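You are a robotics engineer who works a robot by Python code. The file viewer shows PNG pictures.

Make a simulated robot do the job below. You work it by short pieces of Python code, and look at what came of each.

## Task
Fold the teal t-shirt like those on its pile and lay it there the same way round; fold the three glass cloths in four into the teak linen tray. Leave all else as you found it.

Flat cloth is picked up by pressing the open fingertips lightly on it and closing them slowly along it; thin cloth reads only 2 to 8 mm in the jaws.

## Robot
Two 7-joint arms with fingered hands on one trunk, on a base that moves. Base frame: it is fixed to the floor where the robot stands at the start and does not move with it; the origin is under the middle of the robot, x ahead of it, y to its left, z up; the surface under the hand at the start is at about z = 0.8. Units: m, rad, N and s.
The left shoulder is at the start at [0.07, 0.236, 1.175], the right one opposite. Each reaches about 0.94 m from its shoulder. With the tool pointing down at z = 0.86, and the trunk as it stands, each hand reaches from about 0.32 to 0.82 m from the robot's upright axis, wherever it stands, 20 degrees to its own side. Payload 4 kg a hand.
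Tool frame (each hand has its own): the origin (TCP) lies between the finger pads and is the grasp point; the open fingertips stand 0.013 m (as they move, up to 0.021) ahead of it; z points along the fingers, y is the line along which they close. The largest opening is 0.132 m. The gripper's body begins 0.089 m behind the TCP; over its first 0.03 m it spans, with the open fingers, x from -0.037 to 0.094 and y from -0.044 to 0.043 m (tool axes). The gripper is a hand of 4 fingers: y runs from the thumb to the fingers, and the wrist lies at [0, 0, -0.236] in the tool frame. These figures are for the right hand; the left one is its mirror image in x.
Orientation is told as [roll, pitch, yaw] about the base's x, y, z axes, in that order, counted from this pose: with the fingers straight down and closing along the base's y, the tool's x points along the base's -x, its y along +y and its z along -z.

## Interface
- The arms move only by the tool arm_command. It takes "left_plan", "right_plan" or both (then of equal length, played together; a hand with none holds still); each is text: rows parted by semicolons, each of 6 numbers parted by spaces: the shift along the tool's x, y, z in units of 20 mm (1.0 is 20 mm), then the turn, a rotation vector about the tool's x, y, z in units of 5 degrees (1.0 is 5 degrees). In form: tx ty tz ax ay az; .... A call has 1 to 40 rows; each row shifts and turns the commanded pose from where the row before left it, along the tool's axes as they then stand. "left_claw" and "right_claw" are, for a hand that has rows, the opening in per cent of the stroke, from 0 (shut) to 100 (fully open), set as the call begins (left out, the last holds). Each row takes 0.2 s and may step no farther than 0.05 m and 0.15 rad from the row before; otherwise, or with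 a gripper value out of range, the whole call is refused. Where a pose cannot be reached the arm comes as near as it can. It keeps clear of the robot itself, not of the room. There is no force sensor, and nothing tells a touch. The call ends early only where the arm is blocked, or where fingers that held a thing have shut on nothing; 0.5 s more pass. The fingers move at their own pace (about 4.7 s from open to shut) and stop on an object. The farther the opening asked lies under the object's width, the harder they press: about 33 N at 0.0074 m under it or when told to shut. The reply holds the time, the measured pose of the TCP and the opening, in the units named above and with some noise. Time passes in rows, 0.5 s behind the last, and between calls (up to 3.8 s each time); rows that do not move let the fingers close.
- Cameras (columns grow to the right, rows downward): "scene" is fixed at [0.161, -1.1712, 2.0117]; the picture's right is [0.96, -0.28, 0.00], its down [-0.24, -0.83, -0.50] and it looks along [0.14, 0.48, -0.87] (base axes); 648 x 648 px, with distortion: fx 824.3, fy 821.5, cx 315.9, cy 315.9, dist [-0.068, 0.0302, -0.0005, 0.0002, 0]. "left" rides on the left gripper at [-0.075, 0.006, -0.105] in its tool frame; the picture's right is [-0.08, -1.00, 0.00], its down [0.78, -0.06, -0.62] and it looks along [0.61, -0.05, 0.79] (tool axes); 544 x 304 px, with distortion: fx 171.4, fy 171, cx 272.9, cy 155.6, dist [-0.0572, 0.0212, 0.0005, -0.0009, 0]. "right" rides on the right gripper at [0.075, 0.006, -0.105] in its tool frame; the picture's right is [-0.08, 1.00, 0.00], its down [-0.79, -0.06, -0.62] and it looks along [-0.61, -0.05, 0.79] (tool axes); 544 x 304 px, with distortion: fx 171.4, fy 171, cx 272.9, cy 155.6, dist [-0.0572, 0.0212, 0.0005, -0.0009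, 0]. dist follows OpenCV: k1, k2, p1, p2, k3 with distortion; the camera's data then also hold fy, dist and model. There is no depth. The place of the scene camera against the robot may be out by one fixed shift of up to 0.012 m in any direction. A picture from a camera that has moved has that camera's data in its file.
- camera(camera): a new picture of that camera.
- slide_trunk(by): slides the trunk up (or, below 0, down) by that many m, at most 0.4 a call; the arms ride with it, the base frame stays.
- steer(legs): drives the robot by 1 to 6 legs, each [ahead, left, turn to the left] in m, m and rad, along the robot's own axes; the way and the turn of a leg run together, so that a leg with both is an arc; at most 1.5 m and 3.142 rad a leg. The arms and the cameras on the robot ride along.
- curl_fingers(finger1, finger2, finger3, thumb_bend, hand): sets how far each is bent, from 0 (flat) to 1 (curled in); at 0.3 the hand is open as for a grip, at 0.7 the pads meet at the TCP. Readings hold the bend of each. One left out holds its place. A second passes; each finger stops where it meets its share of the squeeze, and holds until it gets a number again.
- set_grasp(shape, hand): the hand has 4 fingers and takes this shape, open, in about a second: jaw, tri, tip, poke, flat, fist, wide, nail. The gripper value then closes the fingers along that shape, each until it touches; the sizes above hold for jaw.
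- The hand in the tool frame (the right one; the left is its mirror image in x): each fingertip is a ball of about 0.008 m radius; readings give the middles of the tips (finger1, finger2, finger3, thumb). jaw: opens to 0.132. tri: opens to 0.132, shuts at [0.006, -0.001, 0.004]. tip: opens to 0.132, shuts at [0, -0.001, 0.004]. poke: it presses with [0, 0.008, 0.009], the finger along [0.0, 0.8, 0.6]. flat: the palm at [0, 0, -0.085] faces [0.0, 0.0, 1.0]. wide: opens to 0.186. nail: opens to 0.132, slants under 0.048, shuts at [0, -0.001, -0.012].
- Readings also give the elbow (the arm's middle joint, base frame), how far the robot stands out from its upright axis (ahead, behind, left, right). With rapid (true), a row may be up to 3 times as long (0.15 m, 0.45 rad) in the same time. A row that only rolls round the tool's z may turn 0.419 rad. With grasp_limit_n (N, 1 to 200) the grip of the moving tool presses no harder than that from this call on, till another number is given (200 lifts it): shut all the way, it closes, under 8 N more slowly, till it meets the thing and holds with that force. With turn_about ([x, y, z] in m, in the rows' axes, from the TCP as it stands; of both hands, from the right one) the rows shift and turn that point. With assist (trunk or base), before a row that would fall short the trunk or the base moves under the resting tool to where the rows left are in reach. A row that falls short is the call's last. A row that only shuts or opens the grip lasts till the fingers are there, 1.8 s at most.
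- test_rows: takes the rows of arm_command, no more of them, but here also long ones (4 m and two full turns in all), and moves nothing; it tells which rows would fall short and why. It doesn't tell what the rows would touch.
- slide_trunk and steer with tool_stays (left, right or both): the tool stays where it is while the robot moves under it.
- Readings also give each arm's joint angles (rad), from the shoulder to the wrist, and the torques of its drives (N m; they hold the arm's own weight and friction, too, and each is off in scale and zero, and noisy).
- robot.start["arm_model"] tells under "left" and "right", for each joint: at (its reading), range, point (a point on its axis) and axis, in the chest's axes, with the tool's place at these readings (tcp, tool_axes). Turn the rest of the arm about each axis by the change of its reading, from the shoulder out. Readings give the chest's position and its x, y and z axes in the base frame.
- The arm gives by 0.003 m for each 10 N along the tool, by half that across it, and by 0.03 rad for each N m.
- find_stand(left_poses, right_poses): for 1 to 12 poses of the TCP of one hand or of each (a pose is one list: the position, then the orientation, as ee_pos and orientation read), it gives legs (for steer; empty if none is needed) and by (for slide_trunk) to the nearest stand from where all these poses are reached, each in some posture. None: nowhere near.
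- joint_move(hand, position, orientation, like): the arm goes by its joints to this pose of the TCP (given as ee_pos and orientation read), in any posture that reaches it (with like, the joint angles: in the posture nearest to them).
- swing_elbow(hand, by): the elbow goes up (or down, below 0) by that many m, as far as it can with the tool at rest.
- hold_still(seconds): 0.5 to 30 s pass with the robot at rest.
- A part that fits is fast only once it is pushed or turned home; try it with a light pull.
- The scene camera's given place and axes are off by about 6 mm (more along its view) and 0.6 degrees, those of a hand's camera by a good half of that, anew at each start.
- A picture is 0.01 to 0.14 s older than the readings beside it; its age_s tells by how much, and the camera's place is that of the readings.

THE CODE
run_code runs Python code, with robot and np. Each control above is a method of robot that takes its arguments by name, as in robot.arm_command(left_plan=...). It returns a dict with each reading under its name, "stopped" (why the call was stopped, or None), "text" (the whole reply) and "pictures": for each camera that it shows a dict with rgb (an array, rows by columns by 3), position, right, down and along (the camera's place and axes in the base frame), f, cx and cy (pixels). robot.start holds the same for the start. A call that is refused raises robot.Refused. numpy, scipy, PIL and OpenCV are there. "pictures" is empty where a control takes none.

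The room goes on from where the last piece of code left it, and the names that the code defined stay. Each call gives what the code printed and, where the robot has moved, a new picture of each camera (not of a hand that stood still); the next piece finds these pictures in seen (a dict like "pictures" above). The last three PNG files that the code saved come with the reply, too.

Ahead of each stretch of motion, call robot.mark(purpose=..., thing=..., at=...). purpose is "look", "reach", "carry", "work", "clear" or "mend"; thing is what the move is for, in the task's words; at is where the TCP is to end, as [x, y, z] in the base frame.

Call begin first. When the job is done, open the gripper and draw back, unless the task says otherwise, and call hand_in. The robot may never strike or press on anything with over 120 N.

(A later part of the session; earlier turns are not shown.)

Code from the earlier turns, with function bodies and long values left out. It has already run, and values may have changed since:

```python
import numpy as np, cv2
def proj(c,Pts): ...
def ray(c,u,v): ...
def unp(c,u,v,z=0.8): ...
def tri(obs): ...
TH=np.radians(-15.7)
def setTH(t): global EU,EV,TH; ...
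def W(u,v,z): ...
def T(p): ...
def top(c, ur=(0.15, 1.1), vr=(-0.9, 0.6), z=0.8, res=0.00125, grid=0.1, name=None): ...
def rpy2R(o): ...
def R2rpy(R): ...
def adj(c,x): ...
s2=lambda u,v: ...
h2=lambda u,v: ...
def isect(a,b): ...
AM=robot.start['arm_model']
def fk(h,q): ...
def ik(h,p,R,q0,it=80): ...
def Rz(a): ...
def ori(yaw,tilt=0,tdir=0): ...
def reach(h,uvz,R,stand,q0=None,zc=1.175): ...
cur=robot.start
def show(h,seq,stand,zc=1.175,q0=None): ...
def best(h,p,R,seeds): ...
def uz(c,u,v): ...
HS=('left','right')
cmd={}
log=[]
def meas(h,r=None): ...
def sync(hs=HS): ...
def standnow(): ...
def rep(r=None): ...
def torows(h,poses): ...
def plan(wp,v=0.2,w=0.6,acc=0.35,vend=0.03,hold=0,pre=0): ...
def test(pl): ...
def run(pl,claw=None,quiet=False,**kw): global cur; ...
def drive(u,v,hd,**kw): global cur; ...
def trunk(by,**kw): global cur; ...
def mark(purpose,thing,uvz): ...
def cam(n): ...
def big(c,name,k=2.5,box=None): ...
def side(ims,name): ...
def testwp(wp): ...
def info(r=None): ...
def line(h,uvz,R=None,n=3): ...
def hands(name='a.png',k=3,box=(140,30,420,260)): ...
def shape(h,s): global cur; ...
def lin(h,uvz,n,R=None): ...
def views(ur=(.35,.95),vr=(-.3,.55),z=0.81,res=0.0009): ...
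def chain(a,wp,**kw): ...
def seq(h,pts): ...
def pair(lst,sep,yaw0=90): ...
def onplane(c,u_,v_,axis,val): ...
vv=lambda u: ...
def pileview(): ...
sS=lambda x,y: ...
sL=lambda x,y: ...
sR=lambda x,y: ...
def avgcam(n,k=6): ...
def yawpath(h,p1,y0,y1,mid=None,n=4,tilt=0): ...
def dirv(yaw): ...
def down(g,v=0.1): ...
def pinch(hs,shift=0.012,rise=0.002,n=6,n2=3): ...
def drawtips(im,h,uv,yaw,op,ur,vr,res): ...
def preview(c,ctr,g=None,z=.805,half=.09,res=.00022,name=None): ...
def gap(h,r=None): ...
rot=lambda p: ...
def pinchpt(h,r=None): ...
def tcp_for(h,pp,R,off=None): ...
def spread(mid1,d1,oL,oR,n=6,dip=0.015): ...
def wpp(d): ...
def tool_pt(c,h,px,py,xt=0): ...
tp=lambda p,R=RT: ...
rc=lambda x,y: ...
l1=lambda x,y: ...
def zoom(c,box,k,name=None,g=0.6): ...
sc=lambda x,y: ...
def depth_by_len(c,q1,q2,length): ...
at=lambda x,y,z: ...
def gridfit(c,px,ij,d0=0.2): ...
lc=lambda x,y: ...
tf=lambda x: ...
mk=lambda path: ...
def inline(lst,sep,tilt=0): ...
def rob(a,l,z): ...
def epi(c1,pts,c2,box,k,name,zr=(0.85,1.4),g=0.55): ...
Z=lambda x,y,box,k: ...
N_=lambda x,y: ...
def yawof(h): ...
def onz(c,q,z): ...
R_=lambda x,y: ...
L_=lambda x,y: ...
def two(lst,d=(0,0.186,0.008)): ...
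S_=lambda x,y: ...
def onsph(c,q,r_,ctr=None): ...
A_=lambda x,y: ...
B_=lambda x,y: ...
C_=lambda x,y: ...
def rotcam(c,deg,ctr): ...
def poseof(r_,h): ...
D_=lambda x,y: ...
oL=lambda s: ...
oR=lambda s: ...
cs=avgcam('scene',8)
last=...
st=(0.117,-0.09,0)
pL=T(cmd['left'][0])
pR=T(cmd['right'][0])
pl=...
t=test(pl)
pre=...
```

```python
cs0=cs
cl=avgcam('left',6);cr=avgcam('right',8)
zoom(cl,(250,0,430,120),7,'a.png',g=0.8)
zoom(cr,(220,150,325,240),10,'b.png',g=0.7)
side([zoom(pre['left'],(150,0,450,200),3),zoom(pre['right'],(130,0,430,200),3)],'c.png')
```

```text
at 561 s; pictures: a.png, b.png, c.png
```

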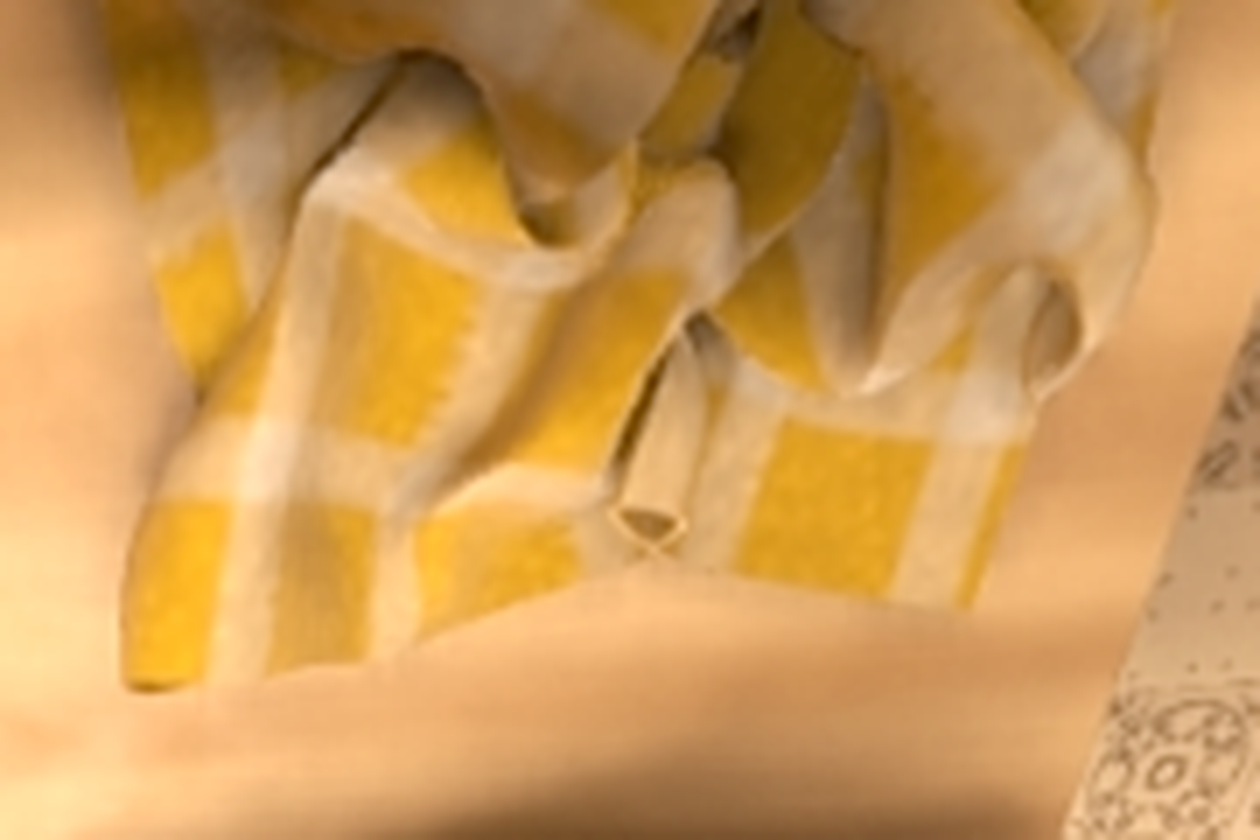

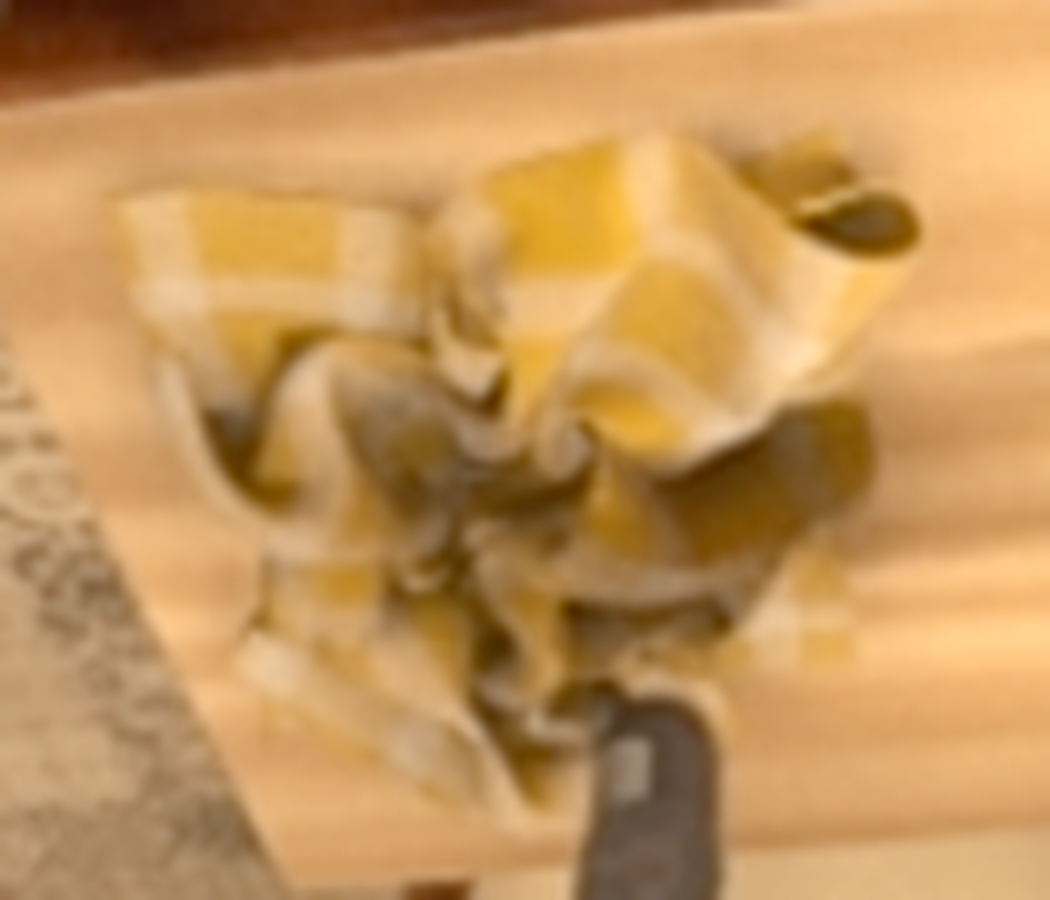

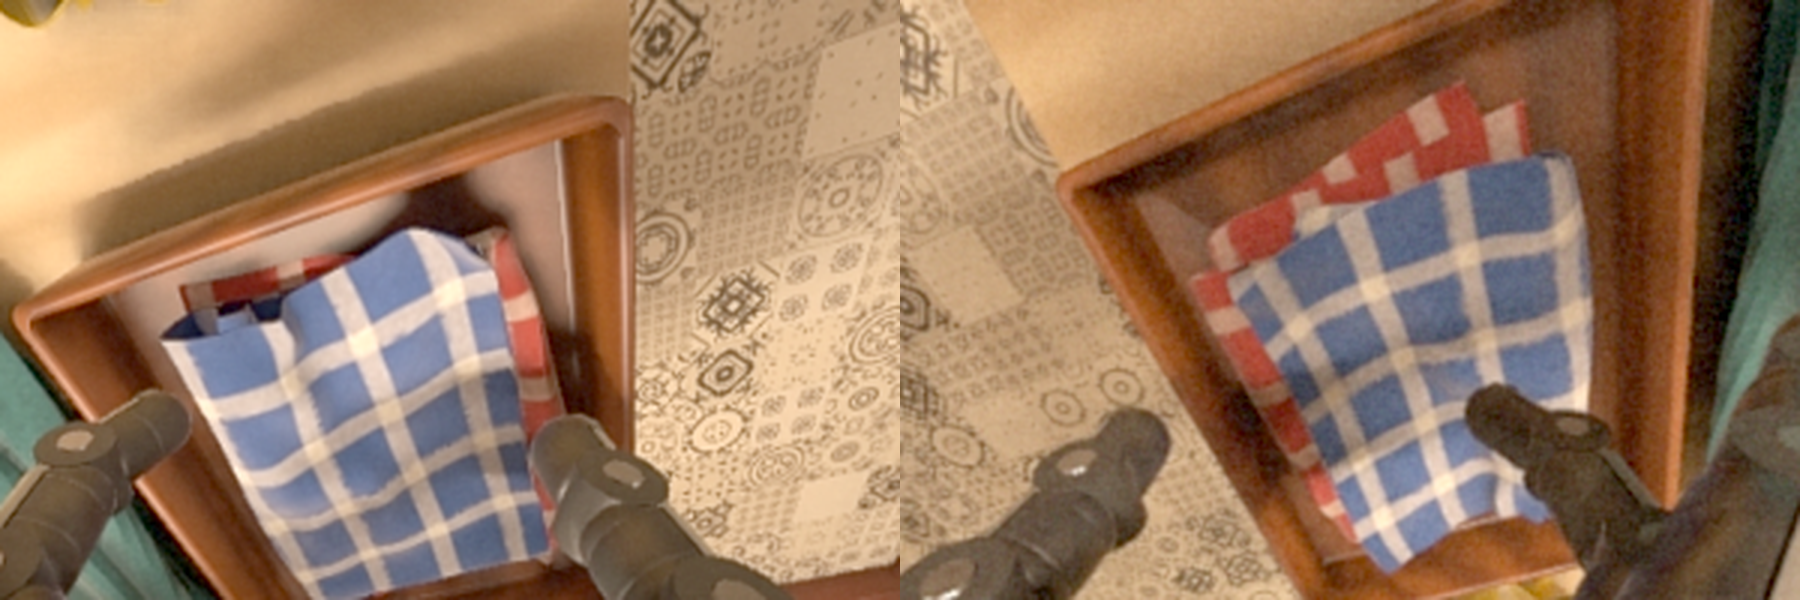

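```python
bl=(250,0,430,120);br=(220,150,325,240);bs=(440,415,625,570)
def L_(x,y): return (cl,*Z(x,y,bl,7))
def R_(x,y): return (cr,*Z(x,y,br,10))
def S_(x,y): return (cs0,*Z(x,y,bs,6))
def show3(name,*o):
    p,res=tri(list(o));print(name,T(p).round(4),(np.array(res)*1000).round(1))
show3('NR corner L,R',L_(972,612),R_(112,198)); show3('NR corner L,S',L_(972,612),S_(120,775))
for nm,o in [('L',L_(972,612)),('R',R_(112,198)),('S',S_(120,775))]: print(' NR on table',nm,onz(o[0],o[1:],0.806).round(4))
show3('crest L,R',L_(125,683),R_(918,232)); show3('crest L,S',L_(125,683),S_(122,98))
show3('stripe2 x1 L,R',L_(275,455),R_(785,350)); show3('stripe2 x1 L,S',L_(275,455),S_(268,215));
show3('stripe2 end L,S',L_(240,682),S_(128,180));show3('stripe2 end L,R',L_(240,682),R_(795,238))
show3('stripe3 end L,S',L_(395,655),S_(92,325));show3('stripe3 end L,R',L_(395,655),R_(645,135))
show3('tube top L,S',L_(650,510),S_(235,425));show3('tube foot L,S',L_(655,553),S_(170,505))
show3('2nd cross L,S',L_(315,195),S_(400,265))
o=R_(835,133);print('NL corner',onz(o[0],o[1:],0.806).round(4))
o=R_(750,160);print('NL under',onz(o[0],o[1:],0.806).round(4))
o=R_(860,185);print('NL long edge',onz(o[0],o[1:],0.806).round(4))
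```

```text
NR corner L,R [ 0.6603 -0.7856  0.8149] [0.3 0.3]
NR corner L,S [ 0.6597 -0.7873  0.8128] [0.1 0.1]
 NR on table L [ 0.6571 -0.7915  0.806 ]
 NR on table R [ 0.6677 -0.7896  0.806 ]
 NR on table S [ 0.6609 -0.7857  0.806 ]
crest L,R [ 0.6739 -0.6238  0.8378] [1.3 1.3]
crest L,S [ 0.6723 -0.6215  0.8349] [0.9 0.9]
stripe2 x1 L,R [ 0.707  -0.6524  0.834 ] [0.2 0.2]
stripe2 x1 L,S [ 0.7064 -0.652   0.8327] [0.4 0.4]
stripe2 end L,S [ 0.671  -0.6431  0.8364] [0.2 0.2]
stripe2 end L,R [ 0.6715 -0.6457  0.8378] [2.8 2.8]
stripe3 end L,S [ 0.6634 -0.6737  0.8123] [0.8 0.8]
stripe3 end L,R [ 0.6637 -0.6748  0.8115] [0.4 0.4]
tube top L,S [ 0.6918 -0.7105  0.8426] [1.7 1.7]
tube foot L,S [ 0.6781 -0.7218  0.8163] [0.8 0.8]
2nd cross L,S [ 0.7408 -0.6618  0.822 ] [0.3 0.3]
NL corner [ 0.6742 -0.6367  0.806 ]
NL under [ 0.6788 -0.6547  0.806 ]
NL long edge [ 0.6896 -0.6323  0.806 ]
at 561 s; pictures: none, as the robot has not moved
```

```python
mark('reach','yellow glass cloth',(0.6845,-0.640,0.820))
RL=ori(-13)
pl=plan({'left':[((0.683,-0.638,0.875),RL),((0.6845,-0.640,0.845),RL),((0.6845,-0.640,0.820),RL)],
         'right':[((0.55,-0.74,0.945),ori(-6)),((0.565,-0.765,0.935),ori(-7)),((0.575,-0.78,0.93),ori(-8))]},v=0.12,vend=0.02)
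t=test(pl)
if 'short' not in t['text']: r=run(pl,claw={'left':0.05,'right':0.038})
else: print(t['text'])
cl=avgcam('left',4);cr=avgcam('right',6)
zoom(cl,(170,40,400,240),5,'a.png',g=0.8);zoom(cr,(220,80,420,240),6,'b.png',g=0.7)
for h in HS:
    p,R=meas(h);print(h,[T(p+R@np.array(t)).round(3) for t in cur[h+'_fingertips']])
```

```text
8 rows: every row is in reach
left fingertips at the last pose, as now bent (base frame): [[0.559, -0.72, 0.832], [0.514, -0.755, 0.815], [0.519, -0.697, 0.832], [0.465, -0.844, 0.817]]
right fingertips at the last pose, as now bent (base frame): [[0.367, -0.801, 0.942], [0.365, -0.863, 0.924], [0.409, -0.82, 0.942], [0.328, -0.948, 0.926]]
t 563.1 stopped None stand [  0.157  -0.432 -24.642] chest z 1.3811
  left [ 0.6841 -0.6403  0.8205] err mm [-0.4 -0.3  0.5] deg 0.2 w 0.0498 q [ 1.41 -0.01 -2.26  1.06 -0.88  0.16 -1.74]
  right [ 0.574  -0.7809  0.93  ] err mm [-1.  -0.9  0. ] deg 0.2 w 0.0367 q [ 1.62  0.44 -2.1   1.65 -1.06  0.01  0.91]
left [array([ 0.73 , -0.545,  0.833]), array([ 0.691, -0.61 ,  0.816]), array([ 0.685, -0.534,  0.832]), array([ 0.676, -0.674,  0.818])]
right [array([ 0.566, -0.676,  0.942]), array([ 0.578, -0.755,  0.925]), array([ 0.611, -0.684,  0.943]), array([ 0.57 , -0.81 ,  0.926])]
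at 563 s; pictures: scene, right, left, a.png, b.png
```

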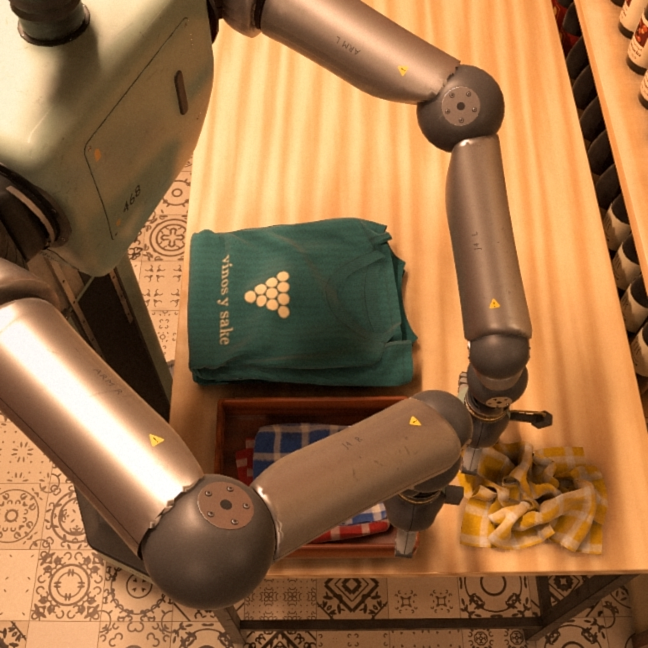

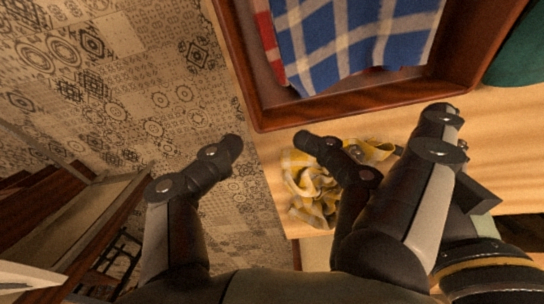

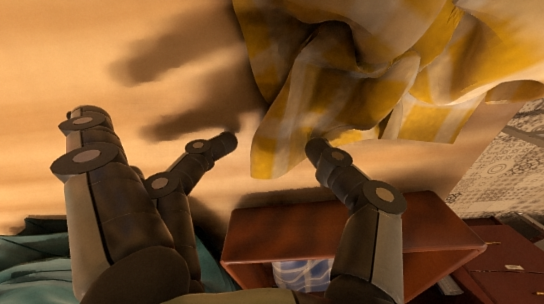

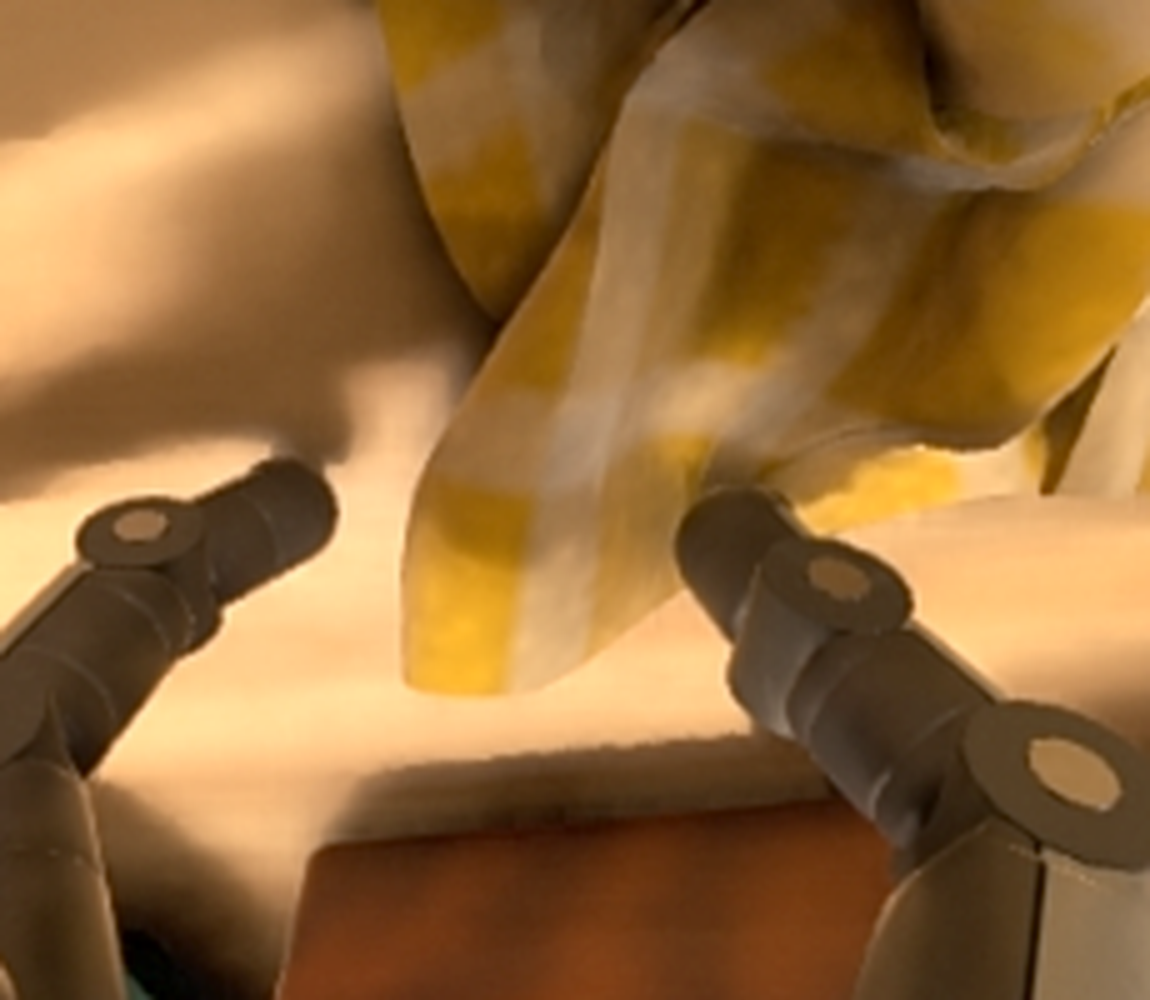

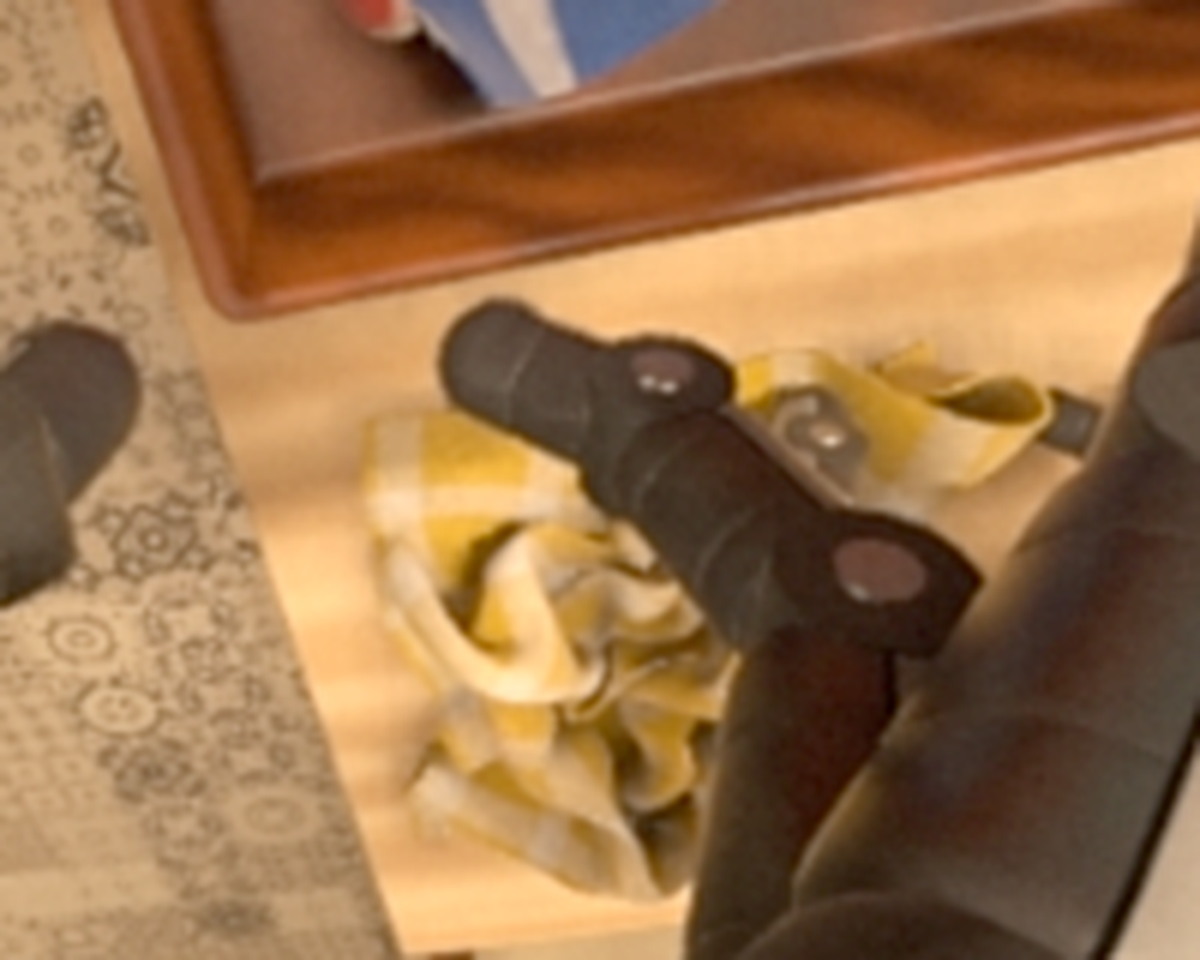

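```python
mark('work','yellow glass cloth',(0.686,-0.640,0.820))
r=run({'left':seq('left',[((0.686,-0.640,0.820),3),((0.686,-0.640,0.820),3)])},claw={'left':0.016},grasp_limit_n=15)
cl=avgcam('left',4);cr=avgcam('right',6)
side([zoom(cl,(200,70,360,220),5,g=0.8),zoom(cr,(320,100,420,200),7.5,g=0.7)],'a.png');print(gap('left'))
```

```text
t 565.6 stopped None stand [  0.157  -0.432 -24.642] chest z 1.3811
  left [ 0.686  -0.6398  0.8203] err mm [0.  0.2 0.3] deg 0.2 w 0.009 q [ 1.41 -0.01 -2.26  1.06 -0.88  0.16 -1.75]
  right [ 0.5739 -0.7807  0.93  ] err mm [-1.1 -0.7  0. ] deg 0.2 w 0.0367 q [ 1.62  0.44 -2.1   1.65 -1.06  0.01  0.91]
0.023732256529879325
at 566 s; pictures: scene, left, a.png
```

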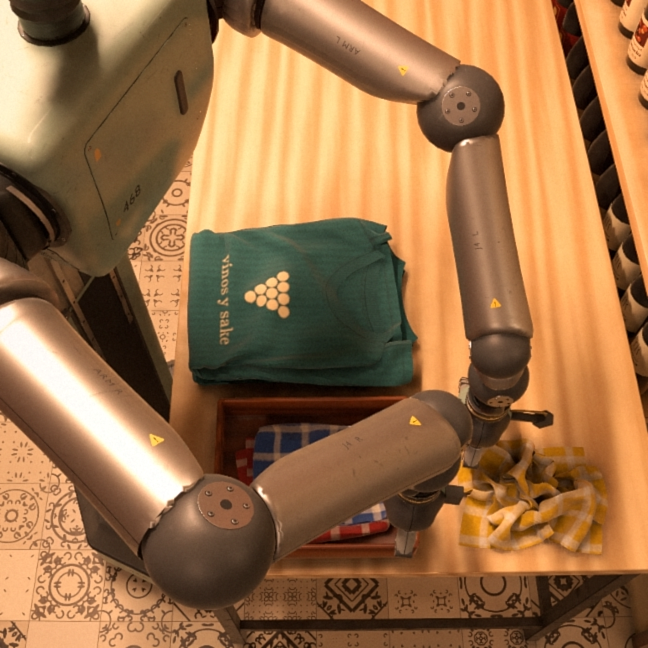

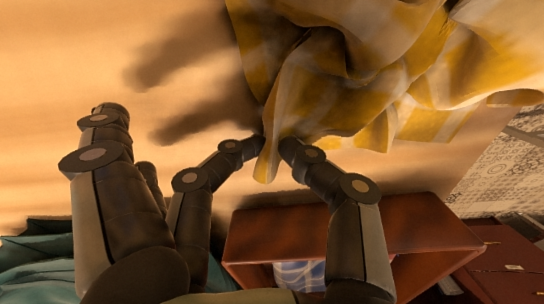

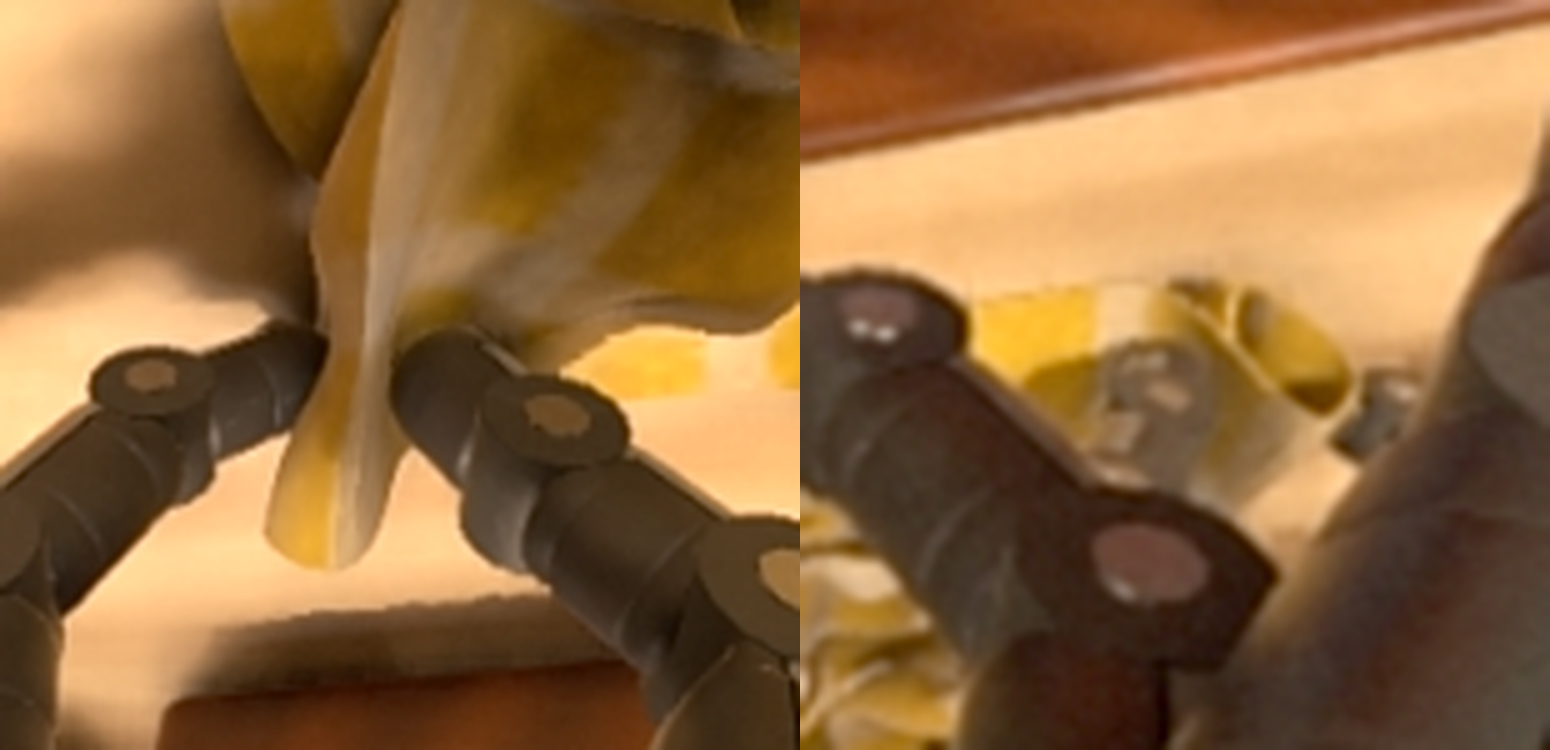

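```python
r=run({'left':seq('left',[((0.686,-0.640,0.820),3)])},claw={'left':0},grasp_limit_n=15,quiet=True);print(gap('left'),cur['left_fingertips'])
if gap('left')>0.0155:
    mark('reach','yellow glass cloth',(0.674,-0.772,0.868))
    pl=plan({'left':[((0.686,-0.628,0.836),ori(-10)),((0.687,-0.586,0.850),ori(-5))],
             'right':[((0.615,-0.785,0.915),ori(-8)),((0.674,-0.772,0.868),ori(-10))]},v=0.09,vend=0.02)
    t=test(pl)
    if 'short' not in t['text']: r=run(pl)
    else: print(t['text'])
    print(gap('left'))
    cl=avgcam('left',4);cr=avgcam('right',6)
    zoom(cr,(150,20,450,230),4.5,'a.png',g=0.7);zoom(cl,(200,20,544,230),4,'b.png',g=0.8)
```

```text
0.016834488409215177 [[-0.0231, 0.0837, -0.0001], [-0.0003, 0.006, 0.0032], [0.0224, 0.0895, -0.0001], [-0.0007, -0.0108, 0.0022]]
8 rows: every row is in reach
left fingertips at the last pose, as now bent (base frame): [[0.557, -0.676, 0.85], [0.509, -0.741, 0.847], [0.516, -0.656, 0.851], [0.503, -0.757, 0.848]]
right fingertips at the last pose, as now bent (base frame): [[0.468, -0.82, 0.88], [0.456, -0.9, 0.863], [0.509, -0.841, 0.88], [0.432, -0.949, 0.864]]
t 569.5 stopped None stand [  0.157  -0.432 -24.642] chest z 1.381
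  left [ 0.6869 -0.5862  0.8502] err mm [-0.1 -0.2  0.2] deg 0.3 w 0.0065 q [ 1.49  0.18 -2.2   1.34 -0.92  0.05 -1.6 ]
  right [ 0.6745 -0.7722  0.8687] err mm [ 0.5 -0.2  0.7] deg 0.3 w 0.0367 q [ 1.46  0.13 -2.13  1.03 -1.01  0.18  0.74]
0.016834488409215177
at 570 s; pictures: scene, right, left, a.png, b.png
```

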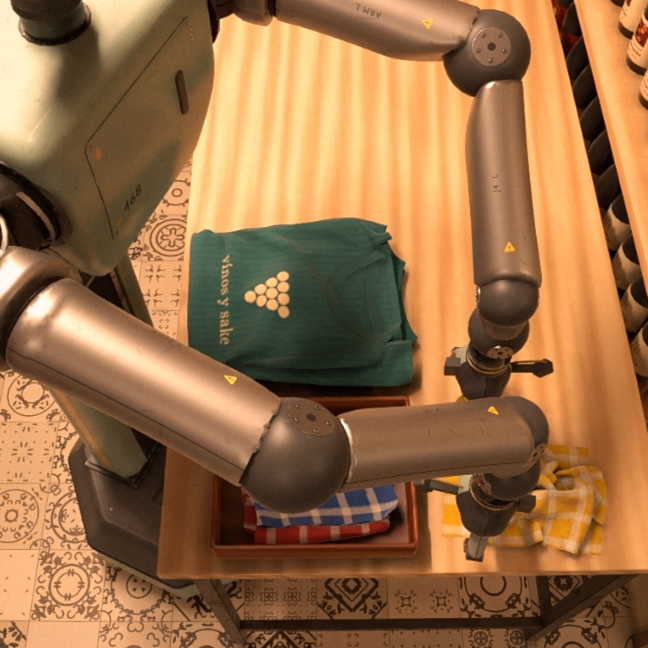

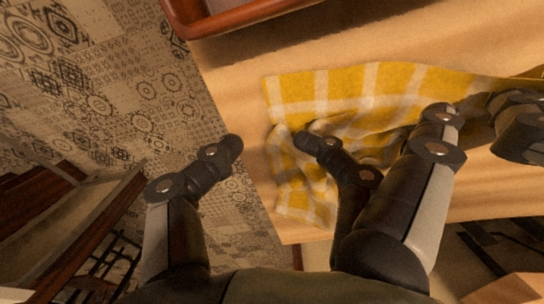

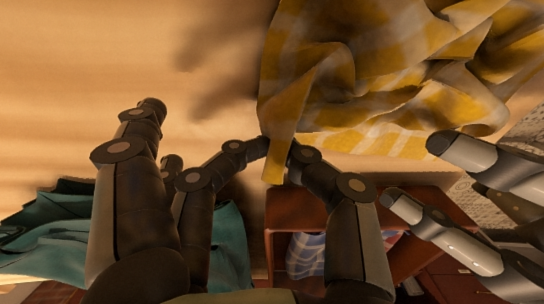

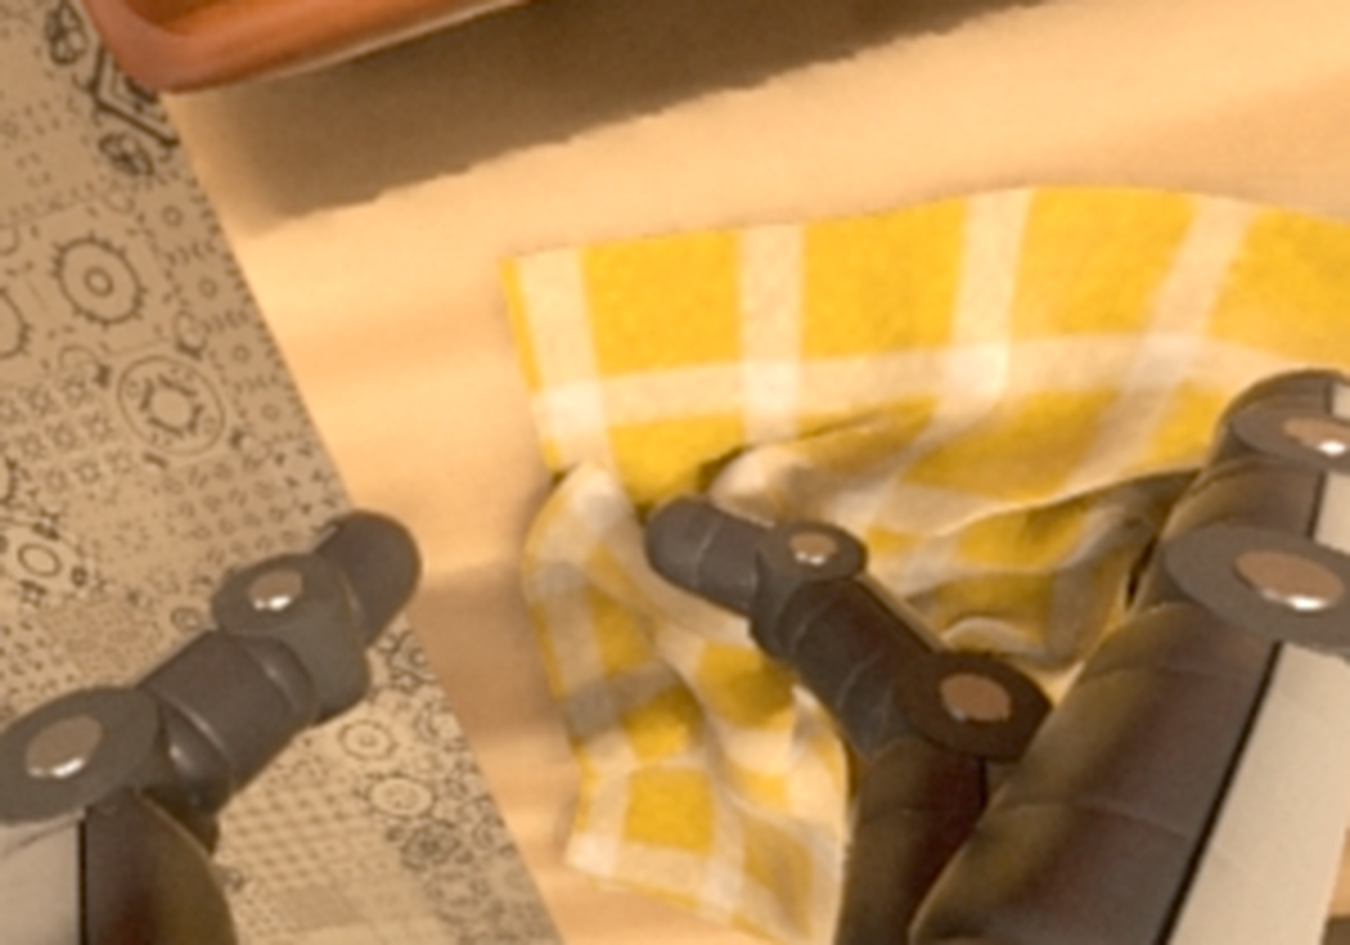

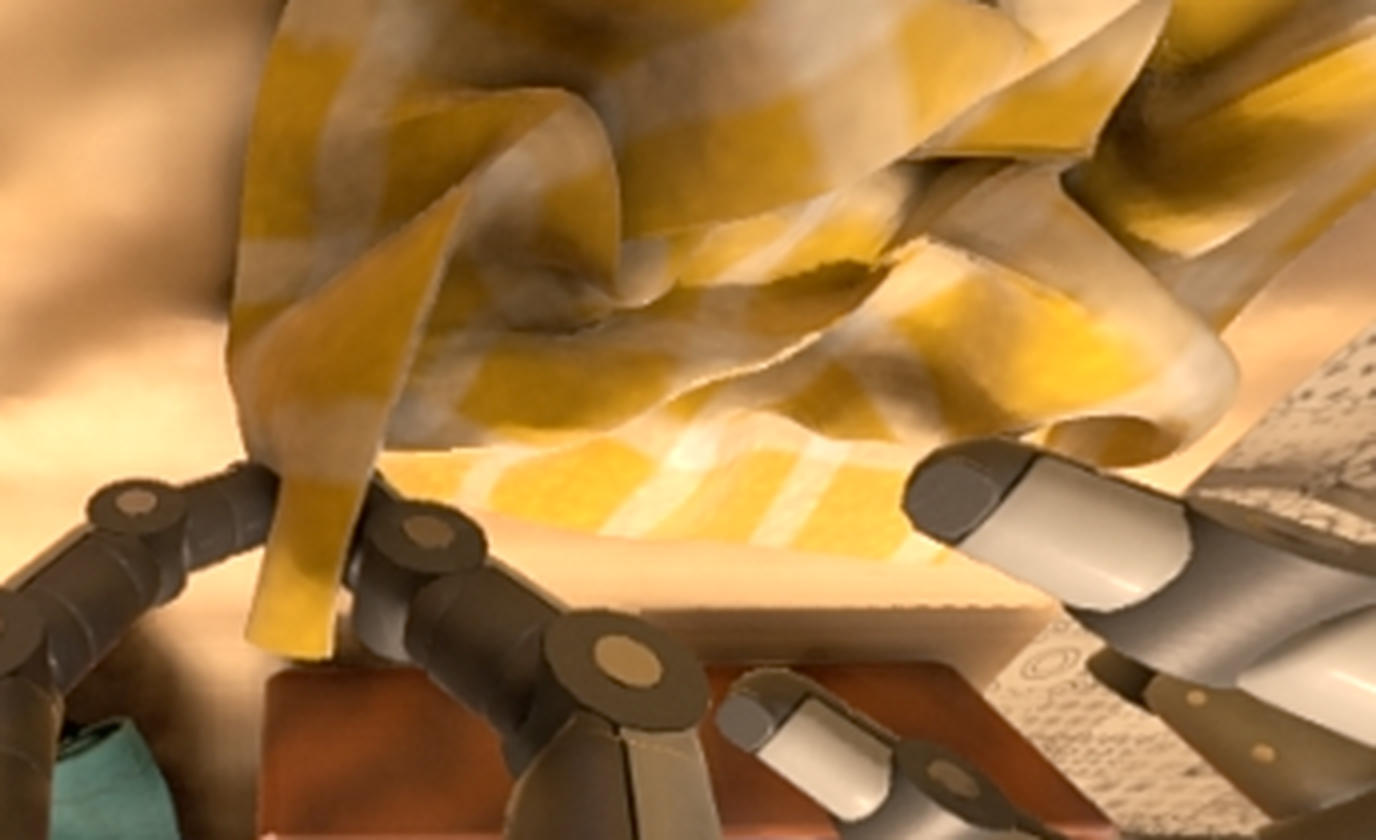

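```python
cs=avgcam('scene',4)
for nm,q in [('NR',(503,260)),('edge#6',(770,228)),('edge#5',(1000,190)),('edge#4',(1225,198)),('long x1',(540,410)),('x7',(570,405)),('x6',(772,385)),('x5',(985,362)),('x4',(1175,360))]:
    p=Z(*q,(150,20,450,230),4.5);print(nm,onz(cr,p,0.806).round(4),onz(cr,p,0.810).round(4))
im1=preview(cr,(0.67,-0.72),g=((0.668,-0.752),0,0.038),z=0.808,half=0.10,res=0.00025)
im2=preview(cs,(0.67,-0.72),z=0.806,half=0.10,res=0.00025)
side([im1,im2],'a.png')
zoom(cr,(400,50,544,170),7,'b.png',g=0.6)
```

```text
NR [ 0.6381 -0.7726  0.806 ] [ 0.6373 -0.7721  0.81  ]
edge#6 [ 0.6456 -0.719   0.806 ] [ 0.6446 -0.7198  0.81  ]
edge#5 [ 0.6494 -0.674   0.806 ] [ 0.6483 -0.6758  0.81  ]
edge#4 [ 0.6618 -0.6296  0.806 ] [ 0.6604 -0.6325  0.81  ]
long x1 [ 0.6716 -0.774   0.806 ] [ 0.6699 -0.7735  0.81  ]
x7 [ 0.6721 -0.767   0.806 ] [ 0.6705 -0.7667  0.81  ]
x6 [ 0.6789 -0.7217  0.806 ] [ 0.677  -0.7225  0.81  ]
x5 [ 0.6851 -0.6746  0.806 ] [ 0.6831 -0.6764  0.81  ]
x4 [ 0.695 -0.632  0.806] [ 0.6928 -0.6349  0.81  ]
at 570 s; pictures: a.png, b.png
```

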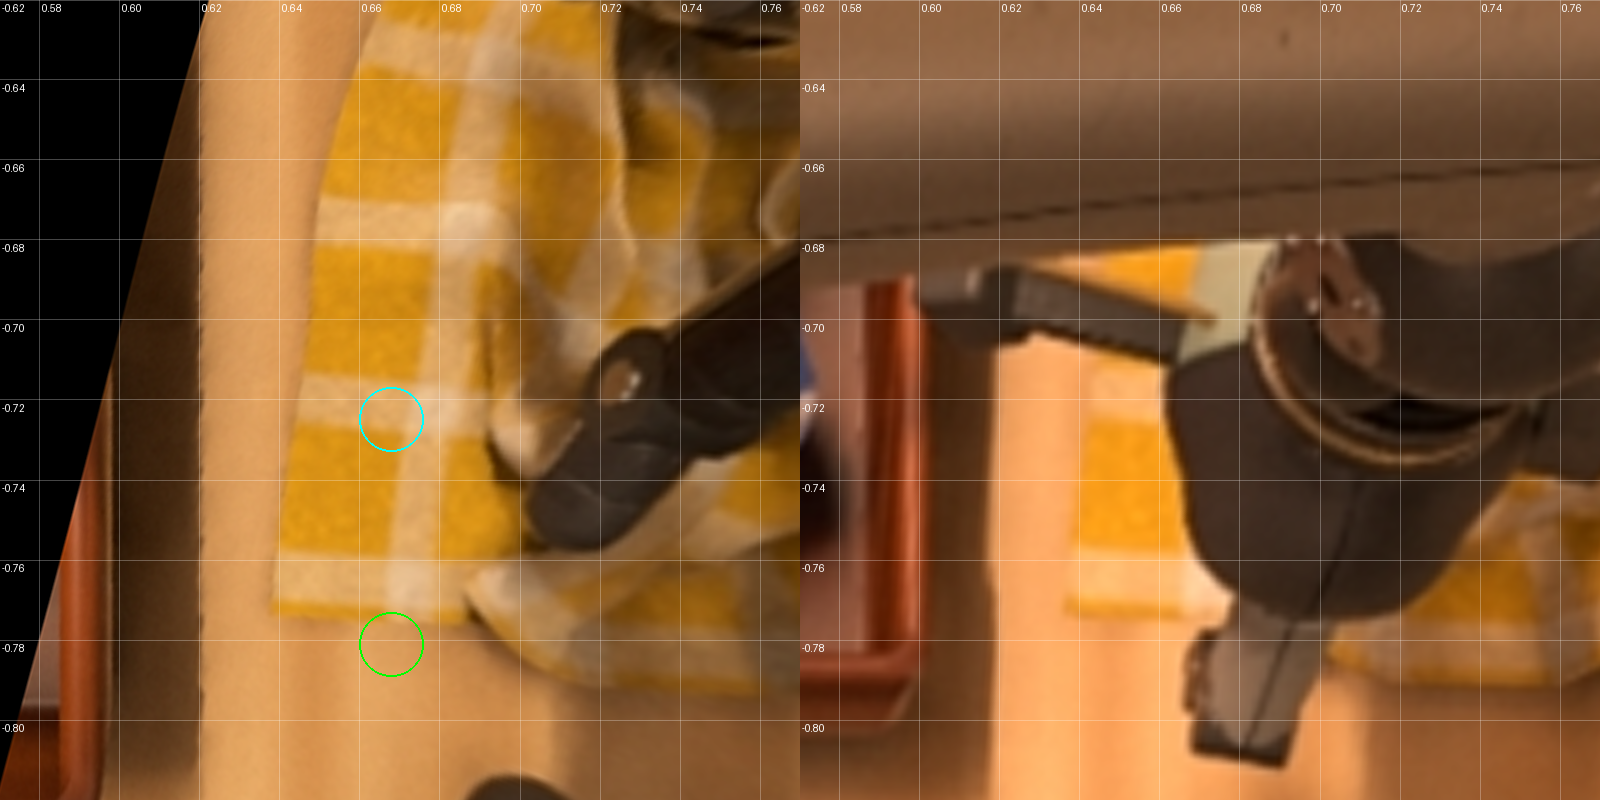

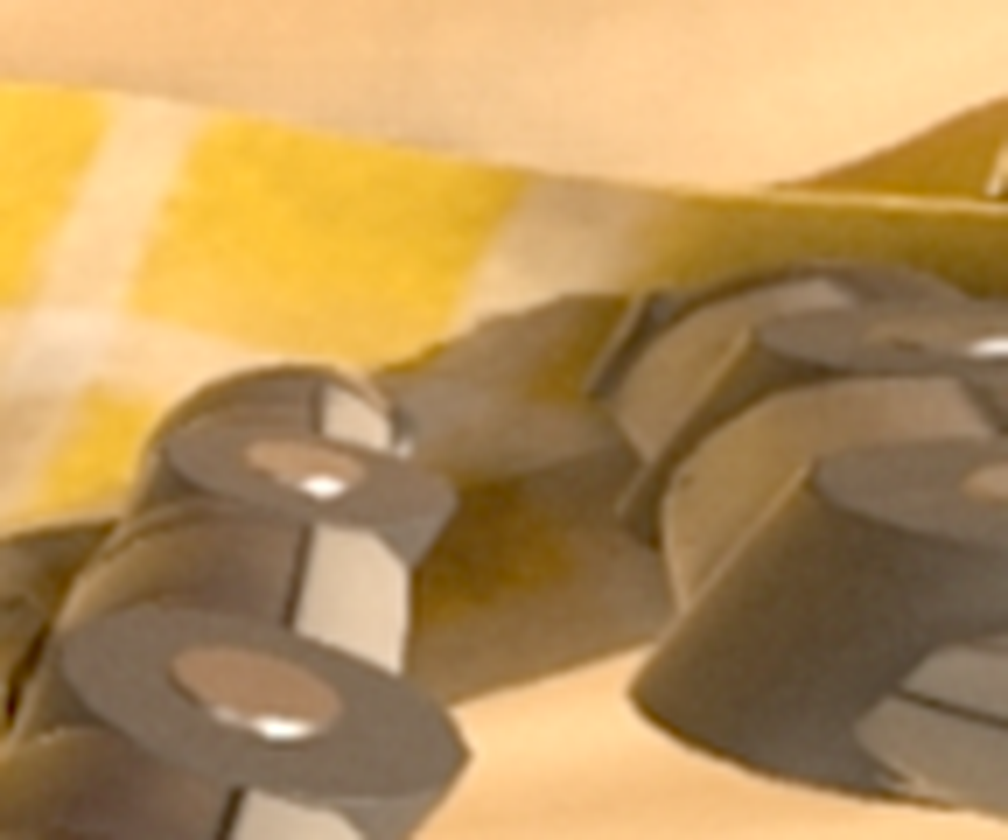

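```python
RR=ori(-8)
mark('reach','yellow glass cloth',(0.658,-0.7375,0.816))
pl=plan({'right':[((0.665,-0.756,0.849),RR),((0.658,-0.7385,0.829),RR),((0.658,-0.7375,0.8165),RR)]},v=0.07,vend=0.012)
t=test(pl)
tq0=cur['right_joint torques']
if 'short' not in t['text']: r=run(pl)
else: print(t['text'])
print(tq0,cur['right_joint torques'],cur['right_fingertips'],gap('left'))
cl=avgcam('left',4);cr=avgcam('right',6)
zoom(cr,(170,60,470,230),4.5,'a.png',g=0.7);zoom(cl,(200,60,544,260),4,'b.png',g=0.8)
```

```text
6 rows: every row is in reach
right fingertips at the last pose, as now bent (base frame): [[0.458, -0.782, 0.829], [0.449, -0.862, 0.812], [0.5, -0.801, 0.829], [0.427, -0.912, 0.813]]
t 571.2 stopped None stand [  0.157  -0.432 -24.642] chest z 1.3812
  left [ 0.6865 -0.5861  0.8504] err mm [-0.5 -0.1  0.4] deg 0.3 w 0.0065 q [ 1.49  0.18 -2.2   1.34 -0.92  0.05 -1.6 ]
  right [ 0.6585 -0.7372  0.819 ] err mm [0.5 0.3 2.5] deg 0.2 w 0.037 q [ 1.36  0.07 -2.14  1.   -0.96  0.11  0.74]
[17.86, -2.29, 6.2, -3.13, -0.08, -0.1, -0.1] [16.43, -2.96, 4.67, -2.86, 0.05, 0.0, -0.2] [[0.023, 0.1029, -0.0122], [0.0002, 0.0265, 0.0047], [-0.0228, 0.1015, -0.0123], [-0.0002, -0.0284, 0.0042]] 0.016834488409215177
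at 571 s; pictures: scene, right, a.png, b.png
```

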